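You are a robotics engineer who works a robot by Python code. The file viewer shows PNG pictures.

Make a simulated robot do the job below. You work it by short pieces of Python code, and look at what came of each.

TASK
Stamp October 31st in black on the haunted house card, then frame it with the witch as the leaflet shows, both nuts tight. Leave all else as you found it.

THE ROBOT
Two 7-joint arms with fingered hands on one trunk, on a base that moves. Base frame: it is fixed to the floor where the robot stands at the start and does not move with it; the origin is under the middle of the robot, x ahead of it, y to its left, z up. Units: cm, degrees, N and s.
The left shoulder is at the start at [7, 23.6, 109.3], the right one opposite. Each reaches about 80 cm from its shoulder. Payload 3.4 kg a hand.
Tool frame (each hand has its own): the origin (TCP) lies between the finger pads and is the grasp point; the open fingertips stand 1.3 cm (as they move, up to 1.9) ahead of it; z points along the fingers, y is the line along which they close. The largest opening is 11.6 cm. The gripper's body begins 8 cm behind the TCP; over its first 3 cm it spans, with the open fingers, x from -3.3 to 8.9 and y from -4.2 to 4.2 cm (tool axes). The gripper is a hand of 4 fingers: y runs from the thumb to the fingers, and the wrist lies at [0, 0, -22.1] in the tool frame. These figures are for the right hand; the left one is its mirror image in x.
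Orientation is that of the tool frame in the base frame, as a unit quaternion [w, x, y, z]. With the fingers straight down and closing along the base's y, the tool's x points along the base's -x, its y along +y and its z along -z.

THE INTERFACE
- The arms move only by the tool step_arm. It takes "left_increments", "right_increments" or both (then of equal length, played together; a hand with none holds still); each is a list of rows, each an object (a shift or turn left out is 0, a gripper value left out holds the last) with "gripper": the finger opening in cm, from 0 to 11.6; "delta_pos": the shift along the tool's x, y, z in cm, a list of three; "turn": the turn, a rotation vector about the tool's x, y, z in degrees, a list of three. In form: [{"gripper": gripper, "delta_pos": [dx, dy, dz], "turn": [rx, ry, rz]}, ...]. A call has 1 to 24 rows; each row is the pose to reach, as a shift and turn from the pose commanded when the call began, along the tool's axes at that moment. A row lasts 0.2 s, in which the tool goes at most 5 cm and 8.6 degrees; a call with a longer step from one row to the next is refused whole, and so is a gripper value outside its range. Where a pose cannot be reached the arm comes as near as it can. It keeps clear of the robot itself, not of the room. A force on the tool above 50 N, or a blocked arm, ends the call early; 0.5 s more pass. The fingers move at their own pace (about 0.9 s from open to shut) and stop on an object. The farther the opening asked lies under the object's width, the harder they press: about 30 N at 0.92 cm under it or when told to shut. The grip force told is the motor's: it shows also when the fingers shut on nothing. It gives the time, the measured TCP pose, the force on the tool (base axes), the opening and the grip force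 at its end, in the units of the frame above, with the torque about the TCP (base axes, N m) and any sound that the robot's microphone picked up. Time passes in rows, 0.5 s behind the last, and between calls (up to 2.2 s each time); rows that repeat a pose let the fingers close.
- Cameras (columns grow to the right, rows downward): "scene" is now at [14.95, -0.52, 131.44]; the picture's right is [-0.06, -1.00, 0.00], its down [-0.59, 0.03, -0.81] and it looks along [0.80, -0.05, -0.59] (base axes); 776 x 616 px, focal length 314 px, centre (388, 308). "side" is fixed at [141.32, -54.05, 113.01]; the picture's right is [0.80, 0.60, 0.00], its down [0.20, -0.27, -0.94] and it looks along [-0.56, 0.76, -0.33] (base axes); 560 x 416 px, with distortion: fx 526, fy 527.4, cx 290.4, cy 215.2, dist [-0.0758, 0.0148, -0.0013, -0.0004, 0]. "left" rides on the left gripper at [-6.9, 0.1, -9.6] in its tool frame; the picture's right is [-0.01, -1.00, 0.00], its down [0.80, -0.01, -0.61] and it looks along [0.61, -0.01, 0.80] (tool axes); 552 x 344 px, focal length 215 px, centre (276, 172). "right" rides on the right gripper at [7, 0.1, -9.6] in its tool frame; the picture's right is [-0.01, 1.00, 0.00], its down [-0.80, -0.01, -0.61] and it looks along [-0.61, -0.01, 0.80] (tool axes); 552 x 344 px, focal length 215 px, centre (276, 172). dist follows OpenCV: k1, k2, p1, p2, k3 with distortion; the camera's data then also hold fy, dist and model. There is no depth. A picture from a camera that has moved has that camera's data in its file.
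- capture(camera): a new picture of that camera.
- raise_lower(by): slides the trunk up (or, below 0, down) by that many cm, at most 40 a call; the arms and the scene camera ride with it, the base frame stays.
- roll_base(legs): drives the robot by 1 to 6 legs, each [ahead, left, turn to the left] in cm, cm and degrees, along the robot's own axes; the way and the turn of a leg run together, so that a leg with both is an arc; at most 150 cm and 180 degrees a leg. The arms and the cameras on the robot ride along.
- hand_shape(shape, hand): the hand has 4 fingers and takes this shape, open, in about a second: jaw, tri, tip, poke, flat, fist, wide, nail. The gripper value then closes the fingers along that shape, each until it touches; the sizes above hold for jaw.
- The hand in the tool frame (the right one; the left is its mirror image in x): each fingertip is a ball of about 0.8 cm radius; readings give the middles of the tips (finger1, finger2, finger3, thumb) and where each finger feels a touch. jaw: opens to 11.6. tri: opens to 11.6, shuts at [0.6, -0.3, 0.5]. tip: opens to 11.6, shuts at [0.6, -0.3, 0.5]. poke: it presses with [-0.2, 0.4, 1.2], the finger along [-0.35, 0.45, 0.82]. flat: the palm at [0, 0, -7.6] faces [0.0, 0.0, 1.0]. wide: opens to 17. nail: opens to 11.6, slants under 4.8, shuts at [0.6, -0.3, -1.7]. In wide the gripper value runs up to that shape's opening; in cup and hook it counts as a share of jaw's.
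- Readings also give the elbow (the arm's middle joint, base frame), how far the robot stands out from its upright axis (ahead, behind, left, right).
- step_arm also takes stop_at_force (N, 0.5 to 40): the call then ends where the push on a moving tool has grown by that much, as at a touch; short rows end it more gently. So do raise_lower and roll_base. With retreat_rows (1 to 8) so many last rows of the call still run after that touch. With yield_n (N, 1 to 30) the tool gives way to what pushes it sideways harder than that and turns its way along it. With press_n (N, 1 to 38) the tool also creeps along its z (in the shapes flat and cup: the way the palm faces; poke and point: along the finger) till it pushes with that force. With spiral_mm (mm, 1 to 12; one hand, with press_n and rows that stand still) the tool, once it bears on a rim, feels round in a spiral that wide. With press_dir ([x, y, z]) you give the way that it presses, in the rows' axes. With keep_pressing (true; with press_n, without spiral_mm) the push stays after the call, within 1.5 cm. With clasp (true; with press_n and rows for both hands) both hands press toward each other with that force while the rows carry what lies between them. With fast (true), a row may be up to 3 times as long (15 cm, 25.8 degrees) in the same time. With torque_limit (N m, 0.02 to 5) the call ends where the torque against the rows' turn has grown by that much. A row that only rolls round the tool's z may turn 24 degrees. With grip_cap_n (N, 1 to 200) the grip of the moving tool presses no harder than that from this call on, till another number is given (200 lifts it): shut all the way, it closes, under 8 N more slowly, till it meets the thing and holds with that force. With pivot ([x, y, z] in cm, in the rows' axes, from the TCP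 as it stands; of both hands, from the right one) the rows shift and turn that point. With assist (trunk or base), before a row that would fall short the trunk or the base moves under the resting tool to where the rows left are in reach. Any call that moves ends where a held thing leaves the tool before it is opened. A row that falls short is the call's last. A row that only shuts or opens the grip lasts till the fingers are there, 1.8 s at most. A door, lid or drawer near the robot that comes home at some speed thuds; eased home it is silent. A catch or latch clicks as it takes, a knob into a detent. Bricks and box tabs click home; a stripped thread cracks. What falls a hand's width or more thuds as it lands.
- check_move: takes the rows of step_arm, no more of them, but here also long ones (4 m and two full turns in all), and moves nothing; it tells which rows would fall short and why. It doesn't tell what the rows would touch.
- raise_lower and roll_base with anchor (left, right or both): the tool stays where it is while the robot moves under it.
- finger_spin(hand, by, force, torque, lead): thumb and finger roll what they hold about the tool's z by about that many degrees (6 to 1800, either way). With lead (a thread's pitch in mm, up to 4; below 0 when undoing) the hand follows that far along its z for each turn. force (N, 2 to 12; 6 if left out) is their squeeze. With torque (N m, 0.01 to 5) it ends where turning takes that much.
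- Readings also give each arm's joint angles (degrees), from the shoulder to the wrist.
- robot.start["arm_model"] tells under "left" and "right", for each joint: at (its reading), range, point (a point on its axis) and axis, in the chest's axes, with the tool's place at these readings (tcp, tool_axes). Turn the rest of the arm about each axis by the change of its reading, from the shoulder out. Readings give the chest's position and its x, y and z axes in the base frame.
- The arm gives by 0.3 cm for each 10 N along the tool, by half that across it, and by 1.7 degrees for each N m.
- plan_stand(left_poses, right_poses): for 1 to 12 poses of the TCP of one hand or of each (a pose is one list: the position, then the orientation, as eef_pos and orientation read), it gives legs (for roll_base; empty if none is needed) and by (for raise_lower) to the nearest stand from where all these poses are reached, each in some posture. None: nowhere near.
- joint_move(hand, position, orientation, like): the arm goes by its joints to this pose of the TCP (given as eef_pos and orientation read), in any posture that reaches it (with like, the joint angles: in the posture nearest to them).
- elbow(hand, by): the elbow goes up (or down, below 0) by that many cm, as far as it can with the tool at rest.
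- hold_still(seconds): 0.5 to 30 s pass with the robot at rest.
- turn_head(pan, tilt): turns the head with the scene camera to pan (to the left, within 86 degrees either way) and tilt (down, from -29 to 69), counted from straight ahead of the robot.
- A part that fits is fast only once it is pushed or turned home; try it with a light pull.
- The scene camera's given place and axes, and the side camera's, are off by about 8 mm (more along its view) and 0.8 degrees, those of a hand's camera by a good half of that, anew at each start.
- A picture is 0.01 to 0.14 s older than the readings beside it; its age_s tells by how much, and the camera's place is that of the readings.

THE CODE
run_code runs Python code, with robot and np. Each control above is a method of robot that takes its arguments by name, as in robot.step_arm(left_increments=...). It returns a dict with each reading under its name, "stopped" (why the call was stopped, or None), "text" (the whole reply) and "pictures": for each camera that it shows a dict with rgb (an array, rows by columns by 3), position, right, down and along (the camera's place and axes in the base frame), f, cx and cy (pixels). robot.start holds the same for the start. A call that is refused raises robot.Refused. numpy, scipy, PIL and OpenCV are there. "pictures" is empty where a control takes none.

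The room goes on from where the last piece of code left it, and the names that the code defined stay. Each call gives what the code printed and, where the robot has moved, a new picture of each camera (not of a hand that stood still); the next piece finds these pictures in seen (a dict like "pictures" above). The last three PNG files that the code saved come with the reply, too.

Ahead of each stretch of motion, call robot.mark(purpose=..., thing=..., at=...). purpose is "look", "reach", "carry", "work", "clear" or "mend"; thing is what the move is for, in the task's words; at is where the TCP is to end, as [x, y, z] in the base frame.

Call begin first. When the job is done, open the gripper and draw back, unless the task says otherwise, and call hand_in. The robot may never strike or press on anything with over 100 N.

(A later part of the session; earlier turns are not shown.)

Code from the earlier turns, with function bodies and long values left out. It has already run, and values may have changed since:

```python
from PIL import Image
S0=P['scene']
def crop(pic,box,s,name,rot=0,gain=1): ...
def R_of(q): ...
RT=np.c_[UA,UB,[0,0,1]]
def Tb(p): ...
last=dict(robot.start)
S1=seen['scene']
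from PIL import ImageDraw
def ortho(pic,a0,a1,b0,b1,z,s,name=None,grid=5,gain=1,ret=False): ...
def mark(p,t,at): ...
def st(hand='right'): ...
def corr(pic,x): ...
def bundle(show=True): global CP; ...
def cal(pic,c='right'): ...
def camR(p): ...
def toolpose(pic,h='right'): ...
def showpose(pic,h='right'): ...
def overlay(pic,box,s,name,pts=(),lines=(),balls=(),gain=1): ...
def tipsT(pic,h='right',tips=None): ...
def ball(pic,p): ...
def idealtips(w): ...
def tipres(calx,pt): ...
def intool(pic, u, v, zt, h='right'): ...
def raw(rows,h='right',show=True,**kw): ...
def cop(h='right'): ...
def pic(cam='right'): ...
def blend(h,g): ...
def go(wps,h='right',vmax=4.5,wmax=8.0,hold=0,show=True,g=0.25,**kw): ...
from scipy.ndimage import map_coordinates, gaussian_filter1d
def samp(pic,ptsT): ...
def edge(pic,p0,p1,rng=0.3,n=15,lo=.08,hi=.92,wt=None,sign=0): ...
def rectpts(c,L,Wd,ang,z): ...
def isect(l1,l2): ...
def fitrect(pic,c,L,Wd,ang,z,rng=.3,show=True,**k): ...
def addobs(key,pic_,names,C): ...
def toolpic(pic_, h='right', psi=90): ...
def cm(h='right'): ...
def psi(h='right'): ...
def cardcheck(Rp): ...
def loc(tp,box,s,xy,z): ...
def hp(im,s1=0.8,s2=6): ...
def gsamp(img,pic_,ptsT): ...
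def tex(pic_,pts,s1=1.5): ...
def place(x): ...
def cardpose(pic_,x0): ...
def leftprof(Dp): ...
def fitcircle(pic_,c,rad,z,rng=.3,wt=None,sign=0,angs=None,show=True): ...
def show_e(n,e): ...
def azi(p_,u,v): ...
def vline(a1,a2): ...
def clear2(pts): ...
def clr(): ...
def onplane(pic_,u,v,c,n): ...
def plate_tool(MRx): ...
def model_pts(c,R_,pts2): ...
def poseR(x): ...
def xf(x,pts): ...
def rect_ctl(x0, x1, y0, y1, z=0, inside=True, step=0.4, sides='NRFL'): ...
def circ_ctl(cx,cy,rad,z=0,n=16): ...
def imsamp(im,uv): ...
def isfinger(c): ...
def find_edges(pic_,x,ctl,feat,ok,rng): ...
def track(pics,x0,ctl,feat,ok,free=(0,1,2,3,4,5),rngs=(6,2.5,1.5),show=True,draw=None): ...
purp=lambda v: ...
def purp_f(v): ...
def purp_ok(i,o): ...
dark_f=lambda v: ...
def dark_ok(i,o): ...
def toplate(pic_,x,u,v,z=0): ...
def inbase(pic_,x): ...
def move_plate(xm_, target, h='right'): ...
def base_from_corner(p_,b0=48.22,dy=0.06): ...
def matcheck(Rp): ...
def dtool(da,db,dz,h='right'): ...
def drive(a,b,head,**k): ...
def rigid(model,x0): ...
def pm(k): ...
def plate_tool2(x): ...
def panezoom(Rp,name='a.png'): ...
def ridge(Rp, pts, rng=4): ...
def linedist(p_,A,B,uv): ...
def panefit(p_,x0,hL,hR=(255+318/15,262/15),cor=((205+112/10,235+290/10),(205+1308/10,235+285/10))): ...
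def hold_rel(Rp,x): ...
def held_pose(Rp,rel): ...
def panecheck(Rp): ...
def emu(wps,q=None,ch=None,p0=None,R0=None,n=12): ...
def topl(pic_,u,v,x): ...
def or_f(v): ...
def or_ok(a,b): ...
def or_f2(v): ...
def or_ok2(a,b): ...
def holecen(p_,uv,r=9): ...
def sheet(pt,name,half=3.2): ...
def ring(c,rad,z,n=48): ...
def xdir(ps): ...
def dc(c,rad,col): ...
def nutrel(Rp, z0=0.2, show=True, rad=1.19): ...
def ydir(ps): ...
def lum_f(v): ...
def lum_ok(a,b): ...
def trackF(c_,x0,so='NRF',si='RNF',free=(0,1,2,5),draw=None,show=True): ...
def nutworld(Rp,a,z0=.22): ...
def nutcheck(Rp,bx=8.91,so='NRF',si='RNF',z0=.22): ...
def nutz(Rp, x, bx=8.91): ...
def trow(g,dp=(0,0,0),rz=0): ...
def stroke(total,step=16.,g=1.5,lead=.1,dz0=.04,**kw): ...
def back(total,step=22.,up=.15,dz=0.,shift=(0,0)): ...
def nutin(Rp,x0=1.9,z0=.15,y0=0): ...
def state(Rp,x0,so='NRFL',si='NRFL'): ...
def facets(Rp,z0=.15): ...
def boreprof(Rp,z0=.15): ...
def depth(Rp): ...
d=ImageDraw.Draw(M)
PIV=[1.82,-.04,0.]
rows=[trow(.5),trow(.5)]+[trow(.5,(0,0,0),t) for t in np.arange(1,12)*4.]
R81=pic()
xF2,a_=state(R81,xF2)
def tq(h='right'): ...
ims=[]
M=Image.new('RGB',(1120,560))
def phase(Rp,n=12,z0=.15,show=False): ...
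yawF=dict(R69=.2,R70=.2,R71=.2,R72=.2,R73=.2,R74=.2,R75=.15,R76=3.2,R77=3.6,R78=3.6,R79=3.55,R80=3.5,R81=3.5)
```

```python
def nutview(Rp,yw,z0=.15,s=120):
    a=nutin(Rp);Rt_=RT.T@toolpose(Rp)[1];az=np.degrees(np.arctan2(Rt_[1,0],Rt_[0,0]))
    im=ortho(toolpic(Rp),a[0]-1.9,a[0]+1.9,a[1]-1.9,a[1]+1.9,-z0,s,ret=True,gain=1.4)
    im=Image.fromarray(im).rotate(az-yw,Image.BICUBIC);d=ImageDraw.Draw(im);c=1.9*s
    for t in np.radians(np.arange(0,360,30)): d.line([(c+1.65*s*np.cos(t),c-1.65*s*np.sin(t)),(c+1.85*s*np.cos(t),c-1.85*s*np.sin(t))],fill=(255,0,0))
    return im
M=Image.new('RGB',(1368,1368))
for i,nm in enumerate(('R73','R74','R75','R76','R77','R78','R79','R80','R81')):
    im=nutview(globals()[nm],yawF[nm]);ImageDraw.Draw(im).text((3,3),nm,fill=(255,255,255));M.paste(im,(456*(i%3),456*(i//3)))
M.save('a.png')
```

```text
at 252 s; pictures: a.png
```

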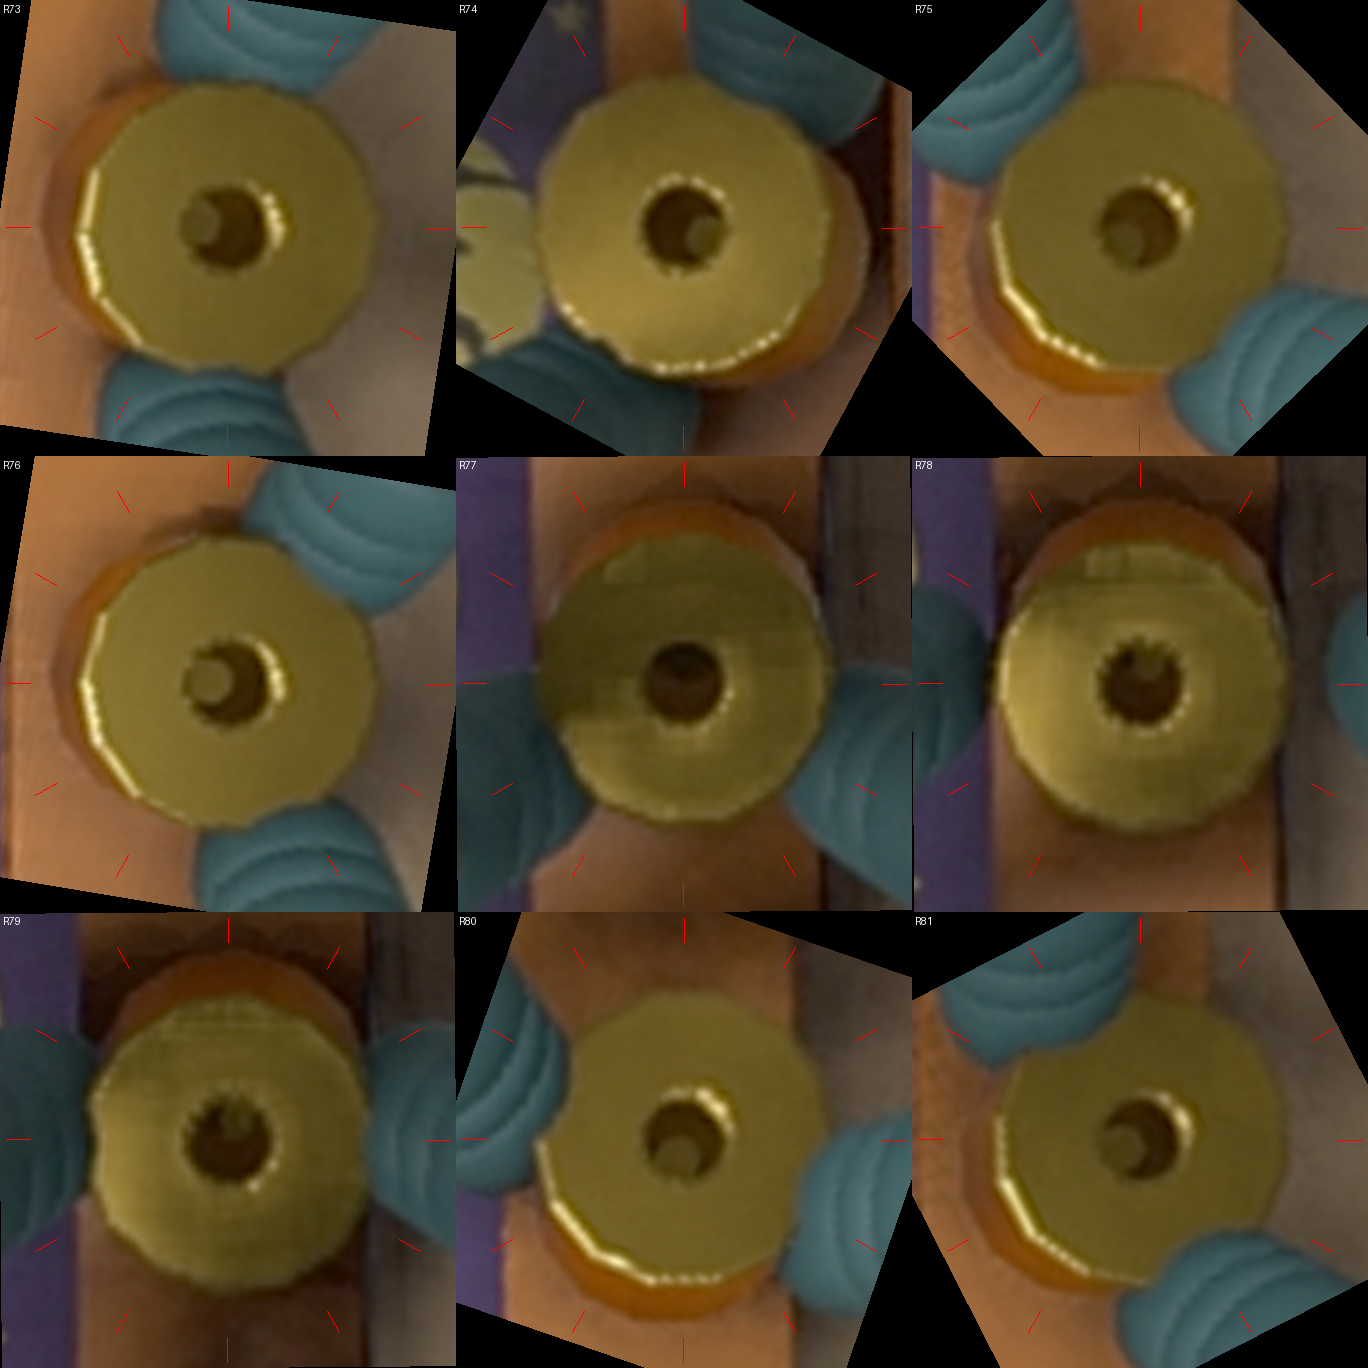

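```python
crop(S1,(0,0,776,616),1.7,'a.png')
crop(S0,(0,0,776,616),1.7,'b.png')
```

```text
at 252 s; pictures: a.png, b.png
```

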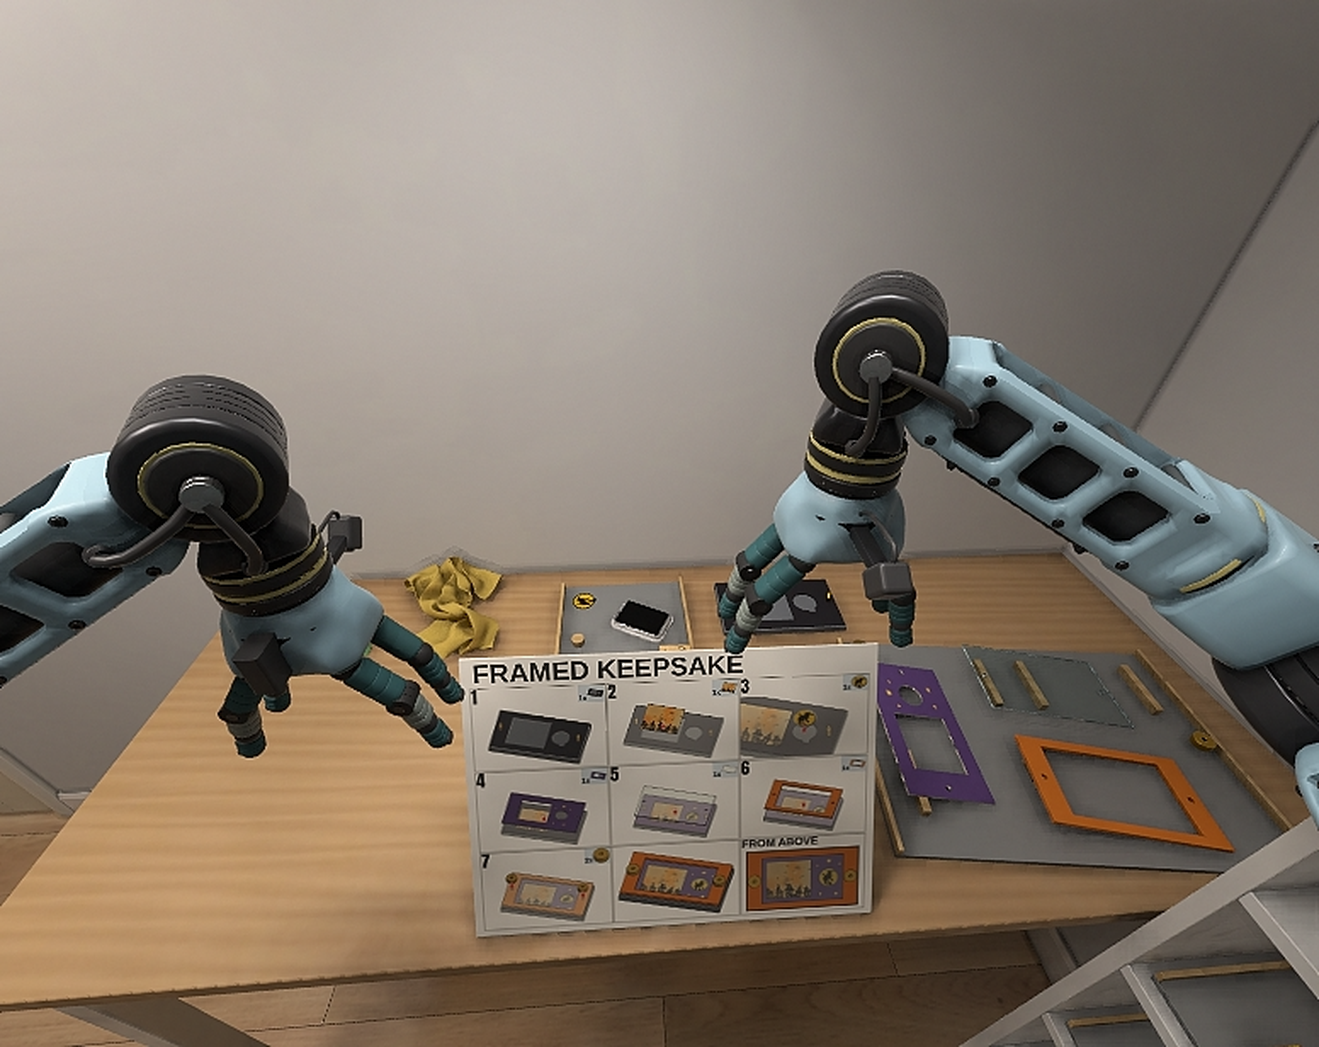

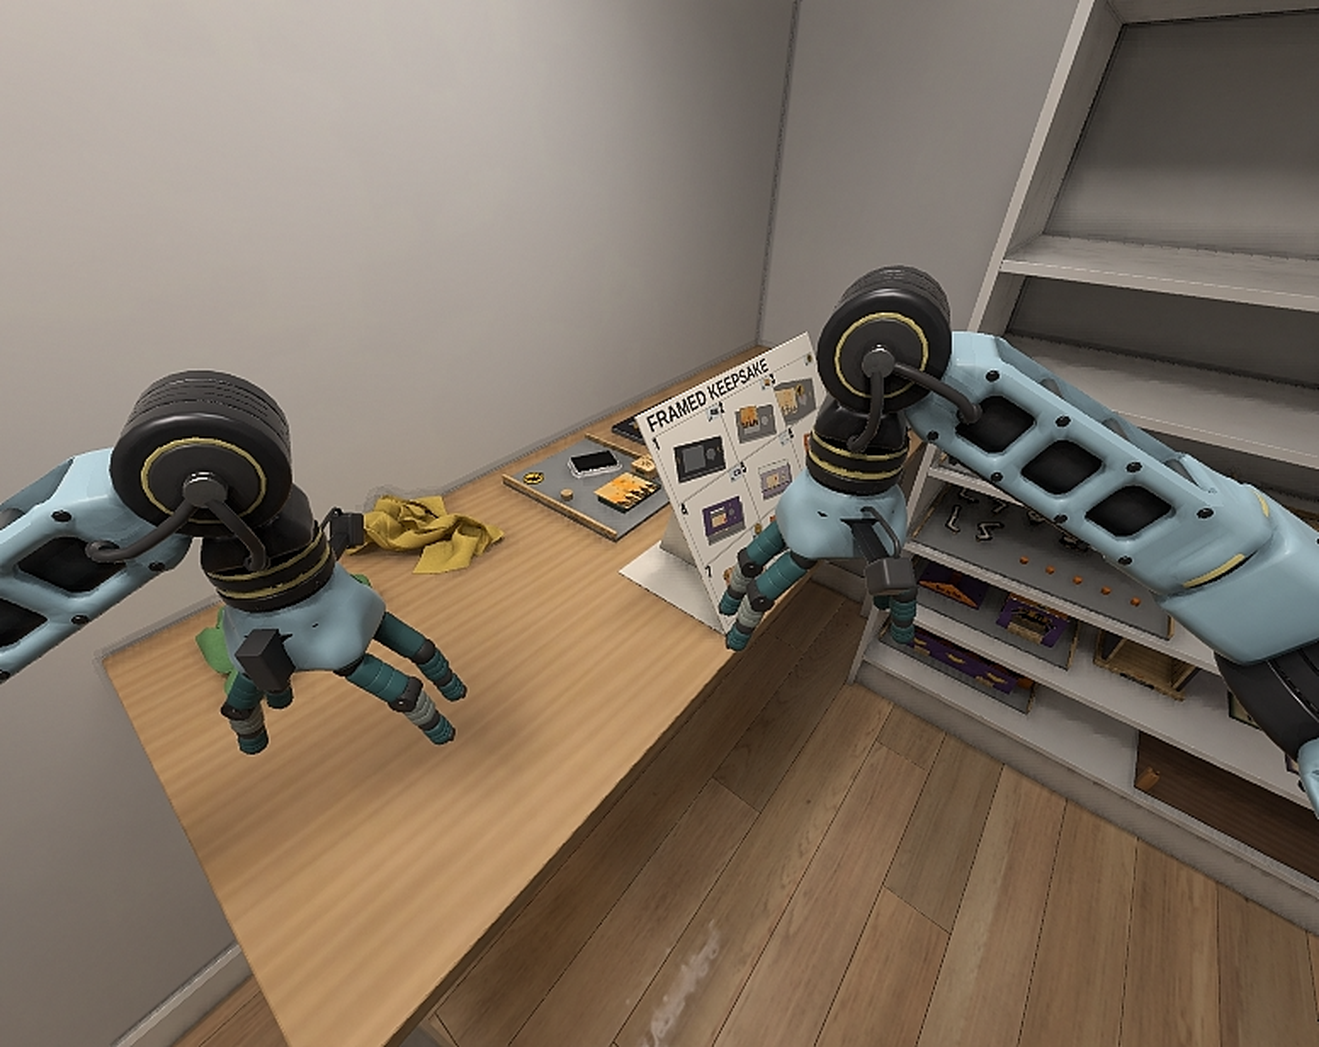

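```python
def back2(total,step=22.,up=.5,dz=0.):
    n=int(np.ceil(abs(total)/step));ts=-np.arange(1,n+1)/n*total
    rows=[trow(3.3,(0,0,-.1)),trow(3.4,(0,0,-up),-2)]
    for i,t in enumerate(ts): rows.append(trow(3.4,(0,0,-up),t))
    rows+=[trow(3.0,(0,0,dz),-total)]
    return raw(rows,pivot=PIV,fast=True,grip_cap_n=200)
def pinch(a_,h_,cap,g=1.5,H=1.56,gain=.75):
    global PIV
    d=(gain*(a_[0]-1.9),gain*-a_[1],float(np.clip(h_-H,-.25,.25)))
    return raw([trow(2.3,d),trow(g,d),trow(g,d)],grip_cap_n=cap)
def state(Rp,x0,so='NRFL',si='NRFL'):
    x=trackF(cal(Rp),x0,so=so,si=si);a=nutin(Rp);h_=Tb(toolpose(Rp)[0])[2]-x[2];print('  nut in tool',a[0].round(2),-a[1].round(2),'tcp above front %.2f'%h_);return x,a,h_
r=back2(80)
R82=pic();xF2,a_,h_=state(R82,xF2)
assert abs(a_[0]-1.9)<.5 and abs(a_[1])<.5
r=pinch(a_,h_,200,g=0.)
R83=pic();xF2,a_,h_=state(R83,xF2)
assert abs(a_[0]-1.9)<.25 and abs(a_[1])<.2
PIV=[float(a_[0]-.03),float(-a_[1]*.6),0.]
r=raw([trow(0,(0,0,0),t) for t in np.arange(1,7)*3.],pivot=PIV,torque_limit=.3)
R84=pic();xF2,a_,h_=state(R84,xF2);print('torque about nut',tq())
M=Image.new('RGB',(1368,456))
for i,R_ in enumerate((R82,R83,R84)): M.paste(nutview(R_,3.5 if i<2 else xF2[5]),(456*i,0))
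M.save('a.png')
```

```text
right t 254.1 tcp [101.81  50.61  82.24] psi,tilts [20.41  0.48 -0.51] w 2.88 grip 0.1 F [ 1.48 -0.12  0.  ] T [-0.01  0.02  0.02] 
   elbow [106.08  27.62 123.9 ] q [ 45.2  53.8 -83.7  55.9 -94.7  50.8  86.3] chest [ 68.57  -2.8  137.  ] stopped None
front [93.64 48.33 80.67  0.    0.    3.5 ] n 269 inl 226 mad 0.10
  nut in tool 1.92 -0.16 tcp above front 1.56
right t 255.6 tcp [102.02  50.67  82.28] psi,tilts [20.25  0.48 -0.51] w 1.75 grip 16.7 F [-0.08 -0.21 -0.6 ] T [-0.01  0.01  0.02] 
   elbow [105.82  27.34 123.96] q [ 45.2  53.7 -83.6  55.4 -94.5  50.8  85.9] chest [ 68.56  -2.8  137.  ] stopped None
  extra {'right_mean force': [-0.19, 0.24, 0.01]}
front [93.73 48.35 80.93  0.    0.    3.5 ] n 251 inl 222 mad 0.09
  nut in tool 1.94 -0.03 tcp above front 1.56
right t 258.0 tcp [102.7   51.04  82.37] psi,tilts [ 2.03  0.45 -0.43] w 0.01 grip 30.2 F [-0.53  3.06  0.7 ] T [ 0.04 -0.01 -0.03] 
   elbow [106.07  27.39 124.29] q [ 44.8  54.  -82.6  54.4 -94.   50.8 102.4] chest [ 68.53  -2.63 136.82] stopped None
front [94.11 47.58 80.92  0.    0.   -0.59] n 49 inl 36 mad 0.10
  nut in tool 3.66 -0.1 tcp above front 1.58
torque about nut -0.022546414975405712
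at 258 s; pictures: scene, right, side, a.png
```

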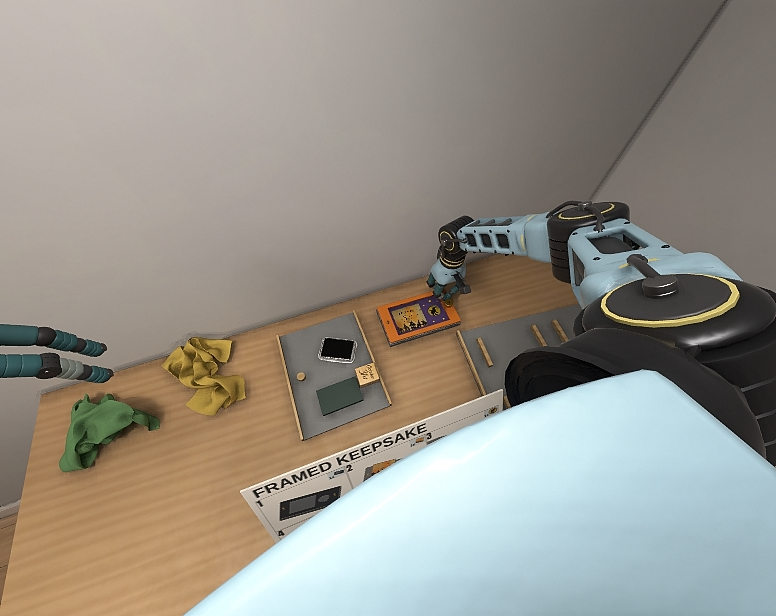

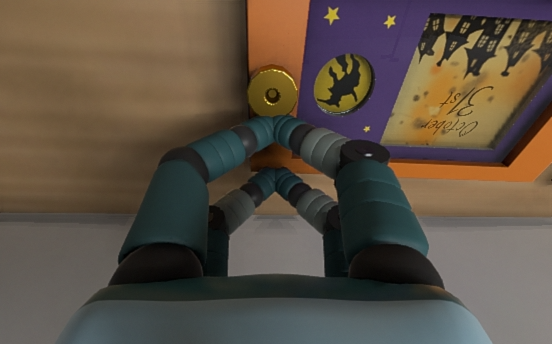

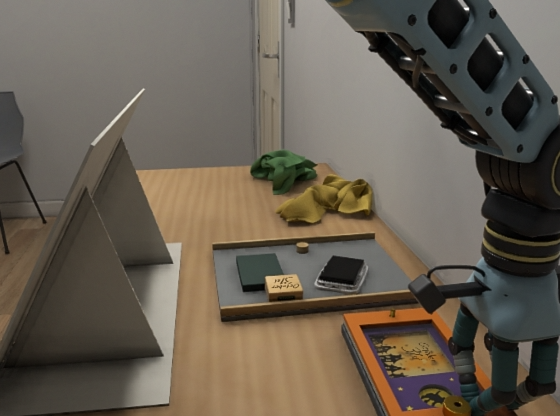

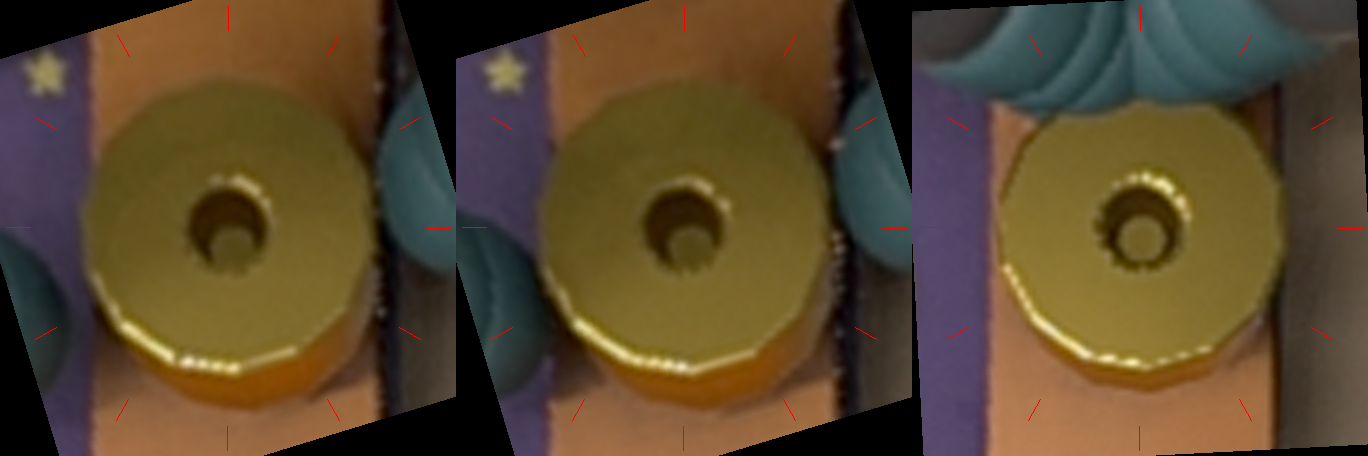

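```python
xF2=trackF(cal(R84),[94.1,47.6,80.85,0,0,-.6],so='NRFL',si='NRFL')
mark('mend','brass nut 1',Tb(last['right_eef_pos'])+1.8*xdir(2))
r=raw([trow(2.0,(0,0,-.1)),trow(3.3,(0,0,-.2)),trow(3.3,(.9,-.05,-.2)),trow(3.3,(1.75,-.1,-.1)),trow(3.0,(1.75,-.1,0))],grip_cap_n=24)
R85=pic();xF2,a_,h_=state(R85,xF2)
assert abs(a_[0]-1.9)<.5 and abs(a_[1])<.5
d=(.8*(a_[0]-1.87),.8*-a_[1],float(np.clip(h_-1.52,-.2,.2)))
r=raw([trow(2.4,d),trow(.5,d),trow(.5,d),trow(.5,d)],grip_cap_n=24)
R86=pic();xF2,a_,h_=state(R86,xF2)
crop(R86,(206,70,346,200),8,'a.png',gain=1.4)
```

```text
front [94.08 47.47 80.92  0.    0.   -1.37] n 137 inl 119 mad 0.10
right t 260.4 tcp [102.84  49.14  82.35] psi,tilts [ 2.03  0.45 -0.43] w 2.89 grip 0.1 F [0.15 0.28 0.5 ] T [0.   0.   0.01] 
   elbow [107.36  26.63 124.66] q [ 43.4  57.5 -83.4  60.7 -95.5  49.3 105.9] chest [ 68.5   -2.88 136.85] stopped None
front [94.   47.49 80.58  0.    0.   -1.85] n 225 inl 185 mad 0.12
  nut in tool 1.91 -0.14 tcp above front 1.64
right t 261.7 tcp [102.76  49.16  82.17] psi,tilts [ 1.92  0.49 -0.53] w 2.0 grip 24.0 F [ 0.07  0.07 -0.1 ] T [ 0.02  0.05 -0.07] 
   elbow [107.64  27.08 124.7 ] q [ 43.2  57.4 -83.3  60.2 -95.3  49.2 105.7] chest [ 68.52  -2.88 136.85] stopped None
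  extra {'right_mean force': [0.26, -0.75, -0.29], 'right_touch': [[1.93, 1.22, 0.42], None, None, [1.7, -1.29, 0.39]]}
front [94.15 47.49 80.67  0.    0.   -1.88] n 212 inl 171 mad 0.18
  nut in tool 1.85 -0.03 tcp above front 1.46
at 262 s; pictures: scene, right, side, a.png
```

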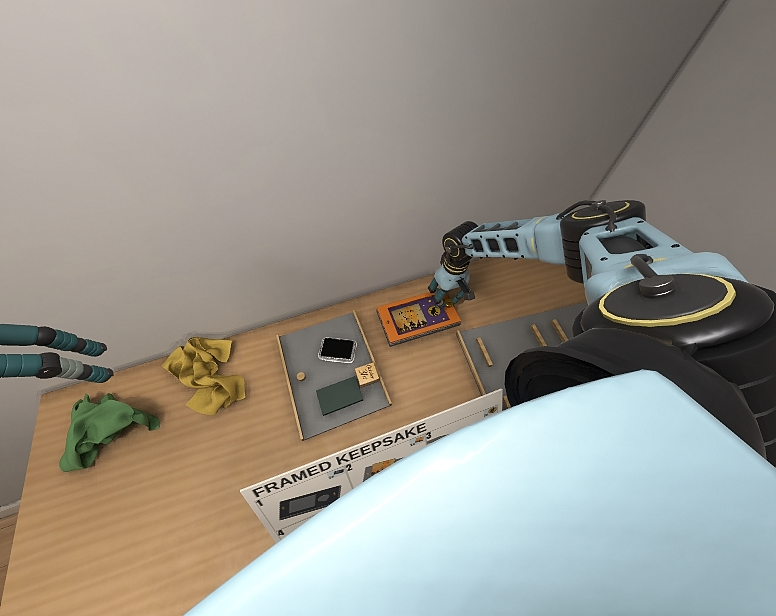

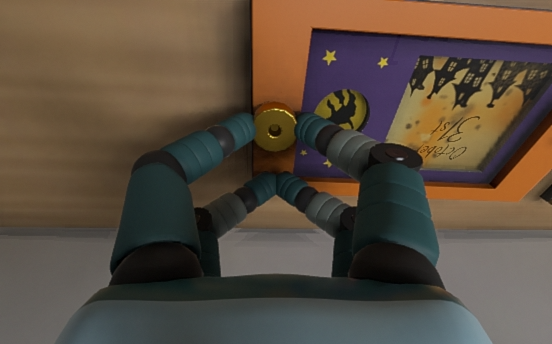

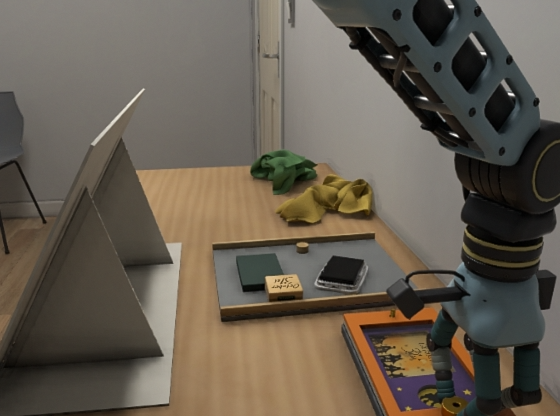

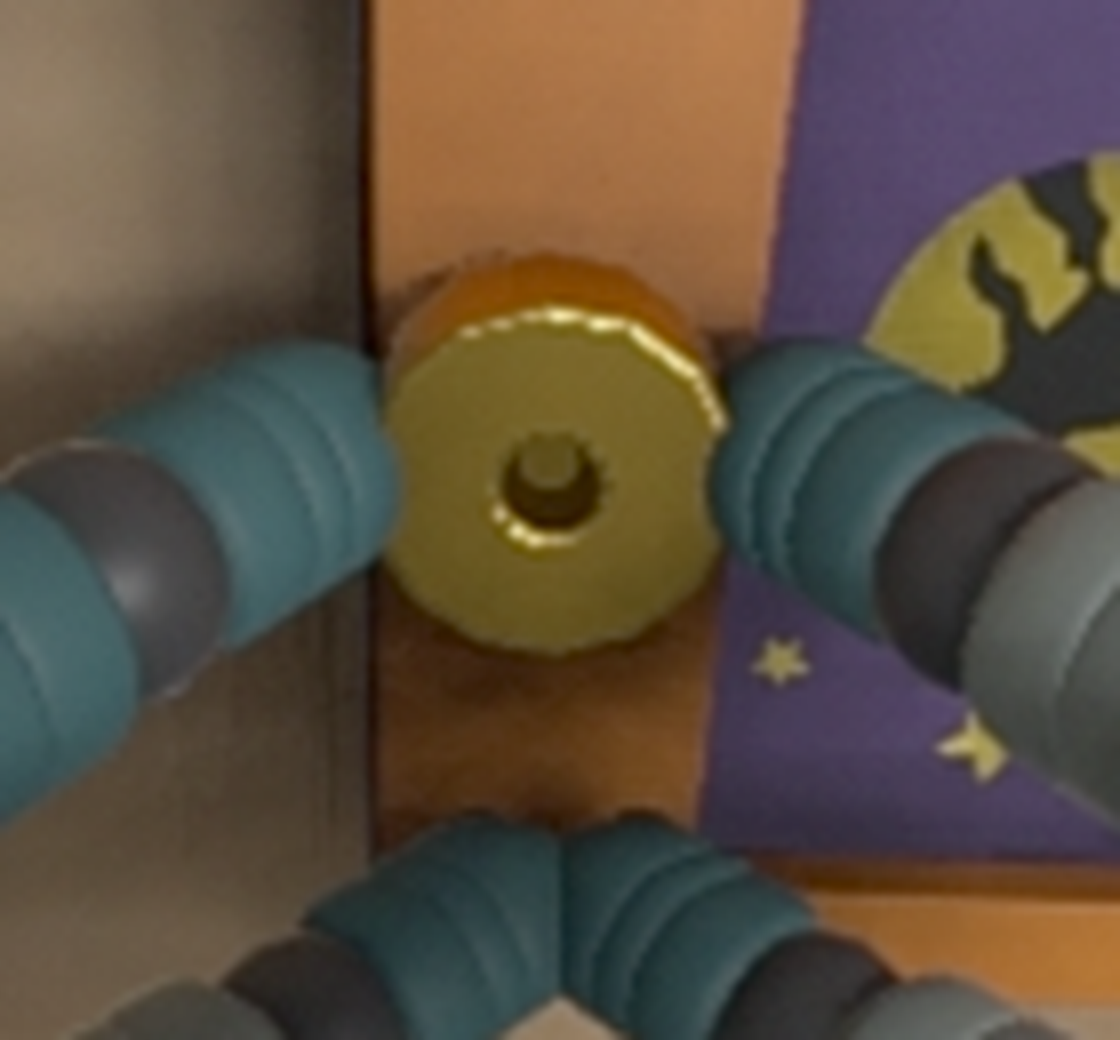

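```python
mark('work','brass nut 1',Tb(last['right_eef_pos']))
PIV=[1.85,-.03,0.]
r=raw([trow(.5,(0,0,0),t) for t in np.arange(1,5)*3.],pivot=PIV,torque_limit=.45)
R87=pic();xF2,a_,h_=state(R87,xF2);print('torque about nut',tq())
M=Image.new('RGB',(1368,684))
for i,R_ in enumerate((R86,R87)): M.paste(nutview(R_,-1.88 if i<1 else xF2[5],s=180),(684*i,0))
M.save('a.png')
```

```text
right t 263.0 tcp [103.48  48.91  82.18] psi,tilts [-9.66  0.47 -0.69] w 1.93 grip 24.4 F [-0.85 -0.11  0.6 ] T [-0.01  0.04  0.08] 
   elbow [107.65  26.16 124.53] q [ 42.7  57.5 -82.7  59.7 -94.7  49.3 116.1] chest [ 68.48  -2.88 136.85] stopped None
  extra {'right_touch': [[1.86, 1.25, 0.42], None, None, [1.82, -1.15, 0.25]]}
front [94.07 47.54 80.78  0.    0.   -1.88] n 161 inl 131 mad 0.09
  nut in tool 1.73 0.02 tcp above front 1.48
torque about nut 0.09528417285957036
at 263 s; pictures: scene, right, side, a.png
```

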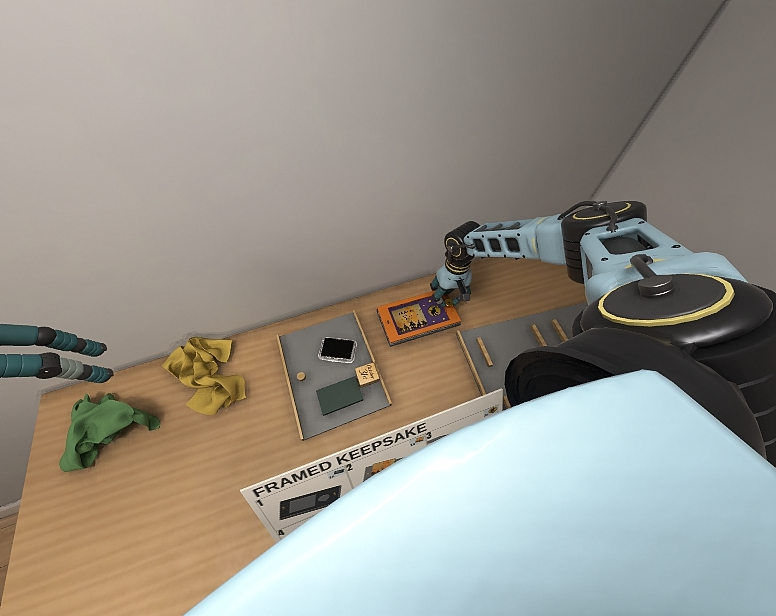

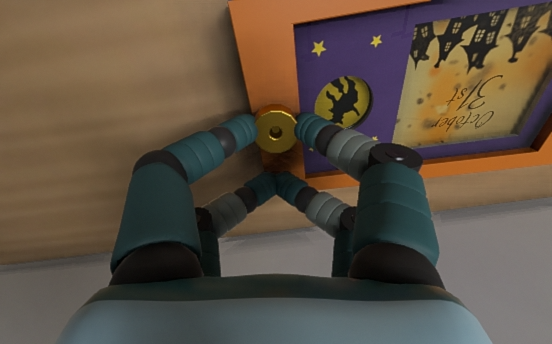

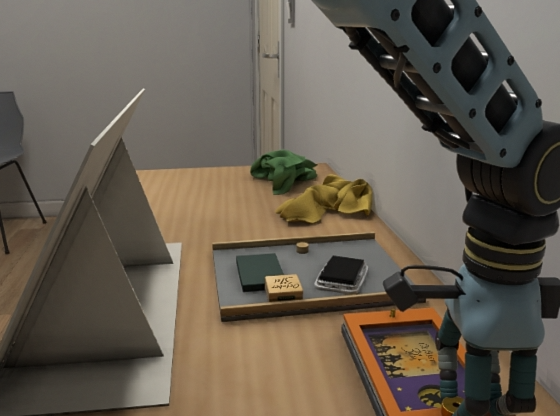

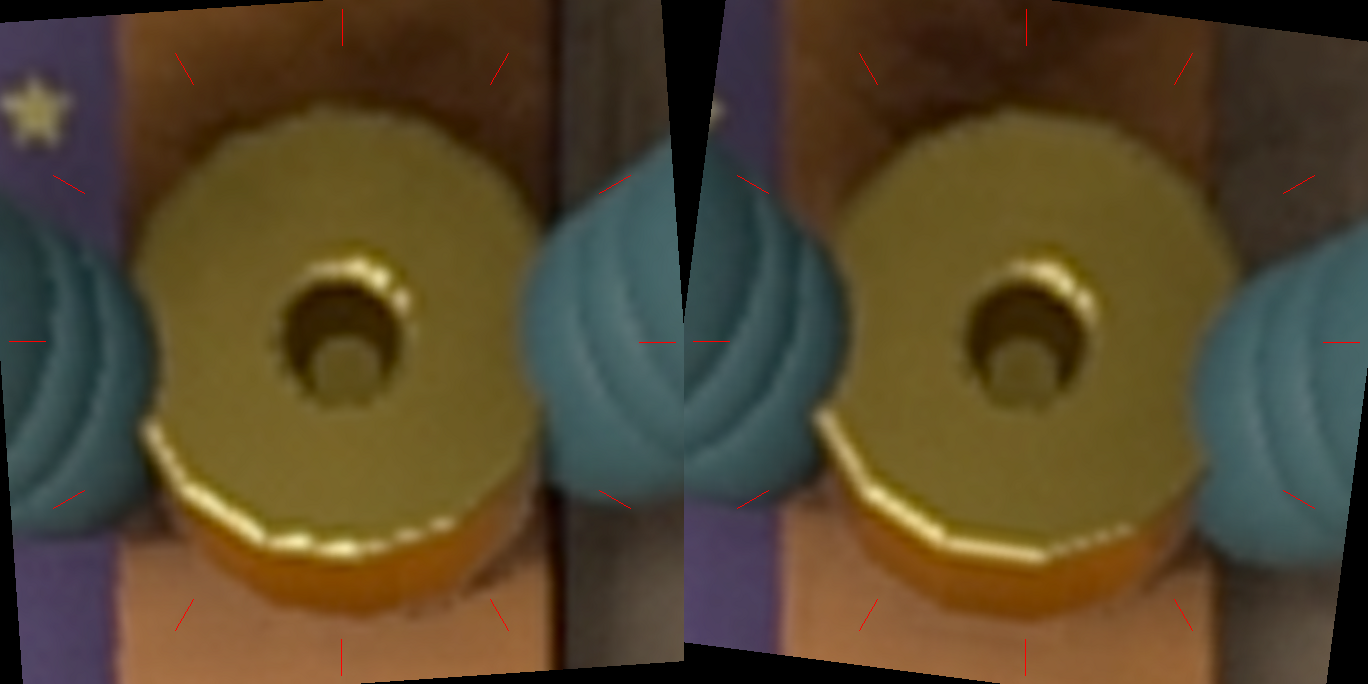

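```python
LOG=[]
for k in range(4):
    a_=nutin(R87 if k==0 else Rk);PIV=[float(a_[0]),float(-a_[1]*.6),0.]
    dx=float(np.clip(.5*(a_[0]-1.85),-.08,.08))
    r=raw([trow(.5,(dx*t/6,0,0),t) for t in (3.,6.)],pivot=PIV,torque_limit=.45,show=False)
    Rk=pic();xF2,a_,h_=state(Rk,xF2);LOG.append(Rk)
    print('psi %.1f'%psi() if callable(psi) else '', 'torque about nut %.3f'%tq(),last['right_torque'],last['right_wrist_force'],last['right_width'],last['right_finger_force'],last['right_fingertips'][0],last['right_fingertips'][3])
    if abs(a_[0]-1.85)>.25: break
M=Image.new('RGB',(1368,912))
for i,R_ in enumerate([R87]+LOG): M.paste(nutview(R_,xF2[5]),(456*(i%3),456*(i//3)))
M.save('a.png');st()
```

```text
extra {'right_touch': [[1.72, 1.18, 0.46], None, None, [1.72, -1.18, 0.35]]}
front [94.06 47.54 80.65  0.    0.   -2.08] n 139 inl 118 mad 0.09
  nut in tool 1.81 0.02 tcp above front 1.50
psi -105.3 torque about nut 0.147 [0.05, 0.05, 0.16] [-0.7, -1.3, 0.6] 1.92 24.4 [1.93, 1.59, 0.39] [1.76, -1.54, 0.3]
  extra {'right_touch': [[1.82, 1.18, 0.37], None, None, [1.76, -1.18, 0.35]]}
front [94.05 47.61 80.72  0.    0.   -1.98] n 133 inl 113 mad 0.09
  nut in tool 1.85 0.01 tcp above front 1.50
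psi -105.3 torque about nut 0.233 [0.03, -0.01, 0.25] [-0.1, -1.1, -1.5] 1.92 24.4 [1.93, 1.59, 0.39] [1.76, -1.54, 0.3]
  extra {'right_touch': [[1.78, 1.21, 0.41], None, None, [1.82, -1.22, 0.31]]}
front [94.07 47.54 80.72  0.    0.   -1.97] n 129 inl 117 mad 0.04
  nut in tool 1.88 -0.0 tcp above front 1.52
psi -105.3 torque about nut 0.281 [0.0, -0.01, 0.32] [0.4, -2.1, 0.4] 1.92 23.8 [1.93, 1.59, 0.39] [1.76, -1.54, 0.3]
  extra {'right_touch': [[1.8, 1.21, 0.42], None, None, [1.87, -1.14, 0.42]]}
front [93.96 47.52 80.66  0.    0.   -1.95] n 129 inl 120 mad 0.05
  nut in tool 1.87 -0.02 tcp above front 1.50
psi -105.3 torque about nut 0.303 [0.02, 0.0, 0.31] [1.5, 0.0, -0.2] 1.92 23.8 [1.93, 1.59, 0.39] [1.76, -1.65, 0.37]
right t 266.5 tcp [104.11  48.96  82.1 ] psi,tilts [-33.22  -0.39  -0.62] w 1.92 grip 23.8 F [ 1.1   1.02 -0.2 ] T [0.01 0.01 0.31] 
   elbow [107.69  26.5  124.72] q [ 43.4  57.8 -84.5  59.2 -93.8  48.6 139.3] chest [ 68.69  -2.77 137.03] stopped None
at 267 s; pictures: scene, right, side, a.png
```

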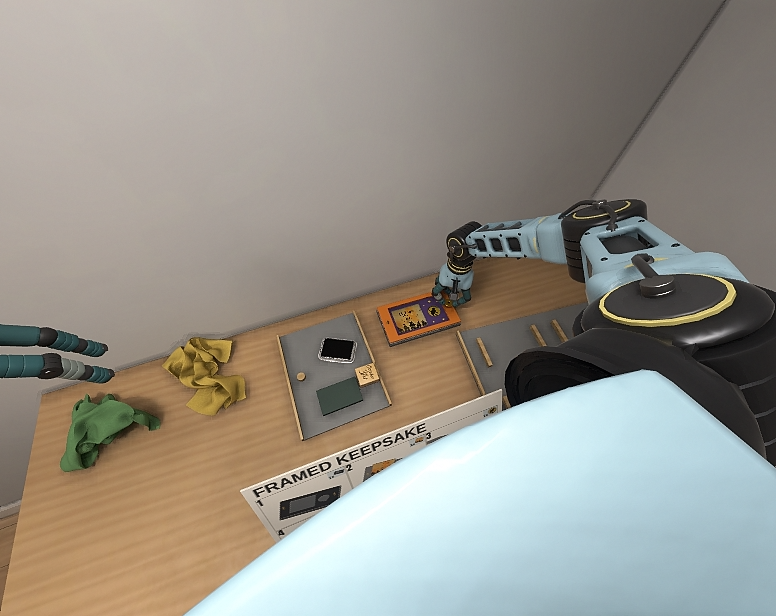

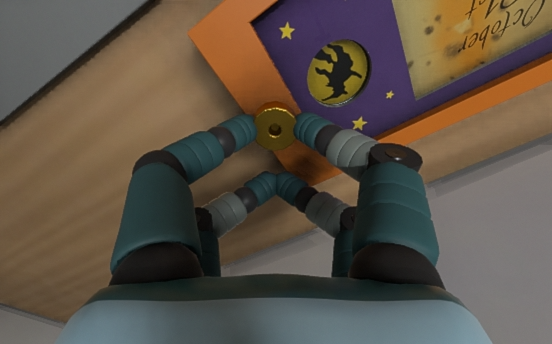

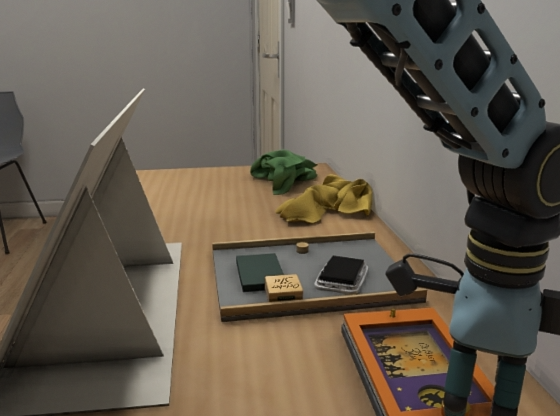

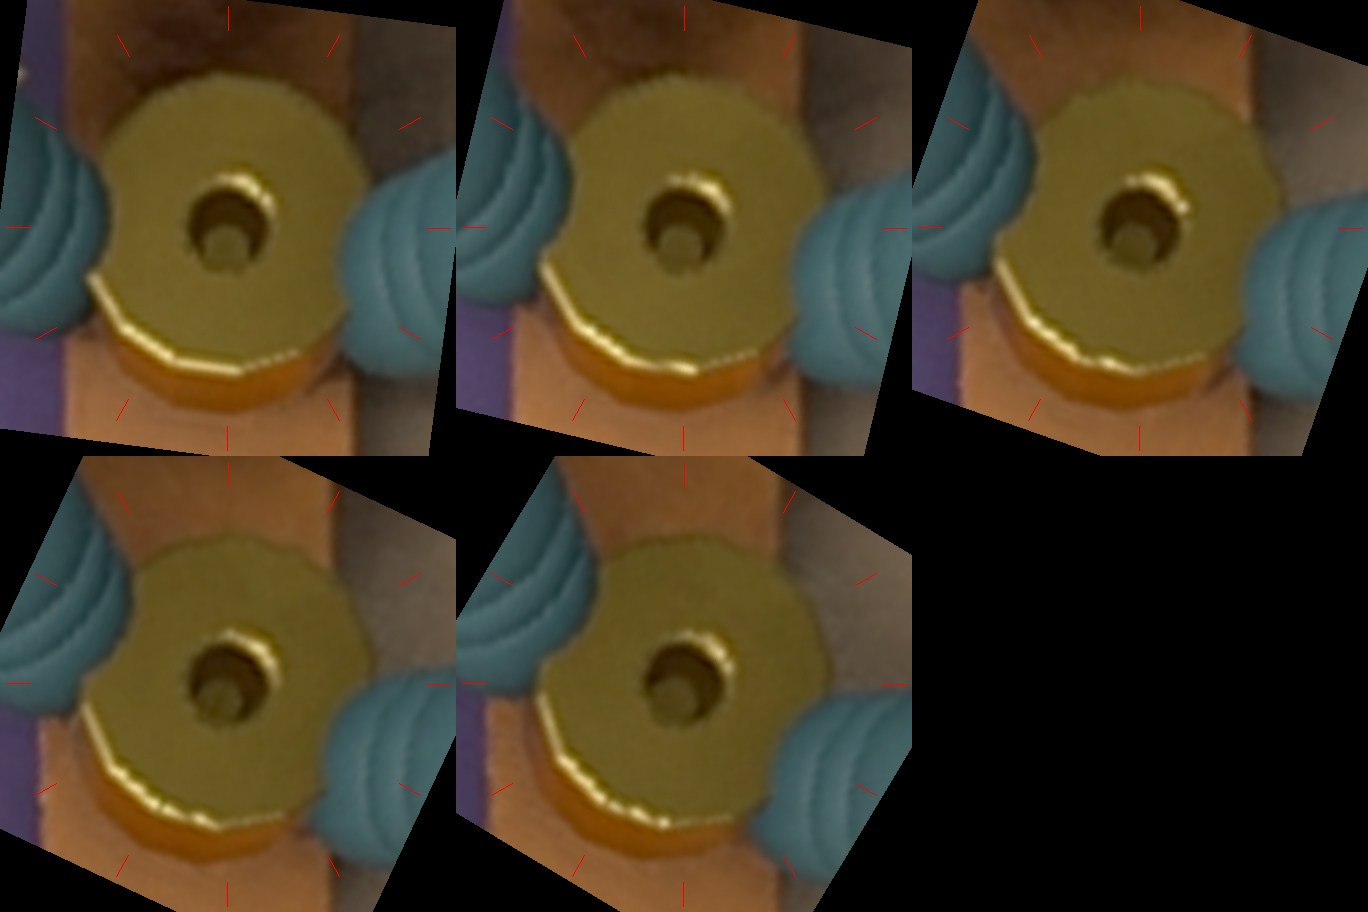

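```python
a_=nutin(Rk);PIV=[float(a_[0]),float(-a_[1]*.6),0.]
r=raw([trow(.5,(0,0,0),t) for t in (3.,6.,9.,12.)],pivot=PIV,torque_limit=.12)
R88=pic();xF2,a_,h_=state(R88,xF2);print('torque about nut %.3f'%tq())
M=Image.new('RGB',(1368,684))
for i,R_ in enumerate((Rk,R88)): M.paste(nutview(R_,-1.95 if i<1 else xF2[5],s=180),(684*i,0))
M.save('a.png')
```

```text
right t 267.8 tcp [104.28  48.6   82.31] psi,tilts [-45.28  -0.11  -0.35] w 1.92 grip 24.3 F [-0.67  1.01  0.  ] T [0.02 0.05 0.3 ] 
   elbow [107.9   26.08 124.78] q [ 42.7  58.7 -84.2  60.1 -93.9  47.9 151.3] chest [ 68.52  -2.75 137.1 ] stopped None
  extra {'right_touch': [[1.76, 1.23, 0.35], None, None, [1.93, -1.23, 0.42]]}
front [94.04 47.53 80.56  0.    0.   -1.94] n 134 inl 116 mad 0.04
  nut in tool 1.83 0.0 tcp above front 1.50
torque about nut 0.322
at 268 s; pictures: scene, right, side, a.png
```

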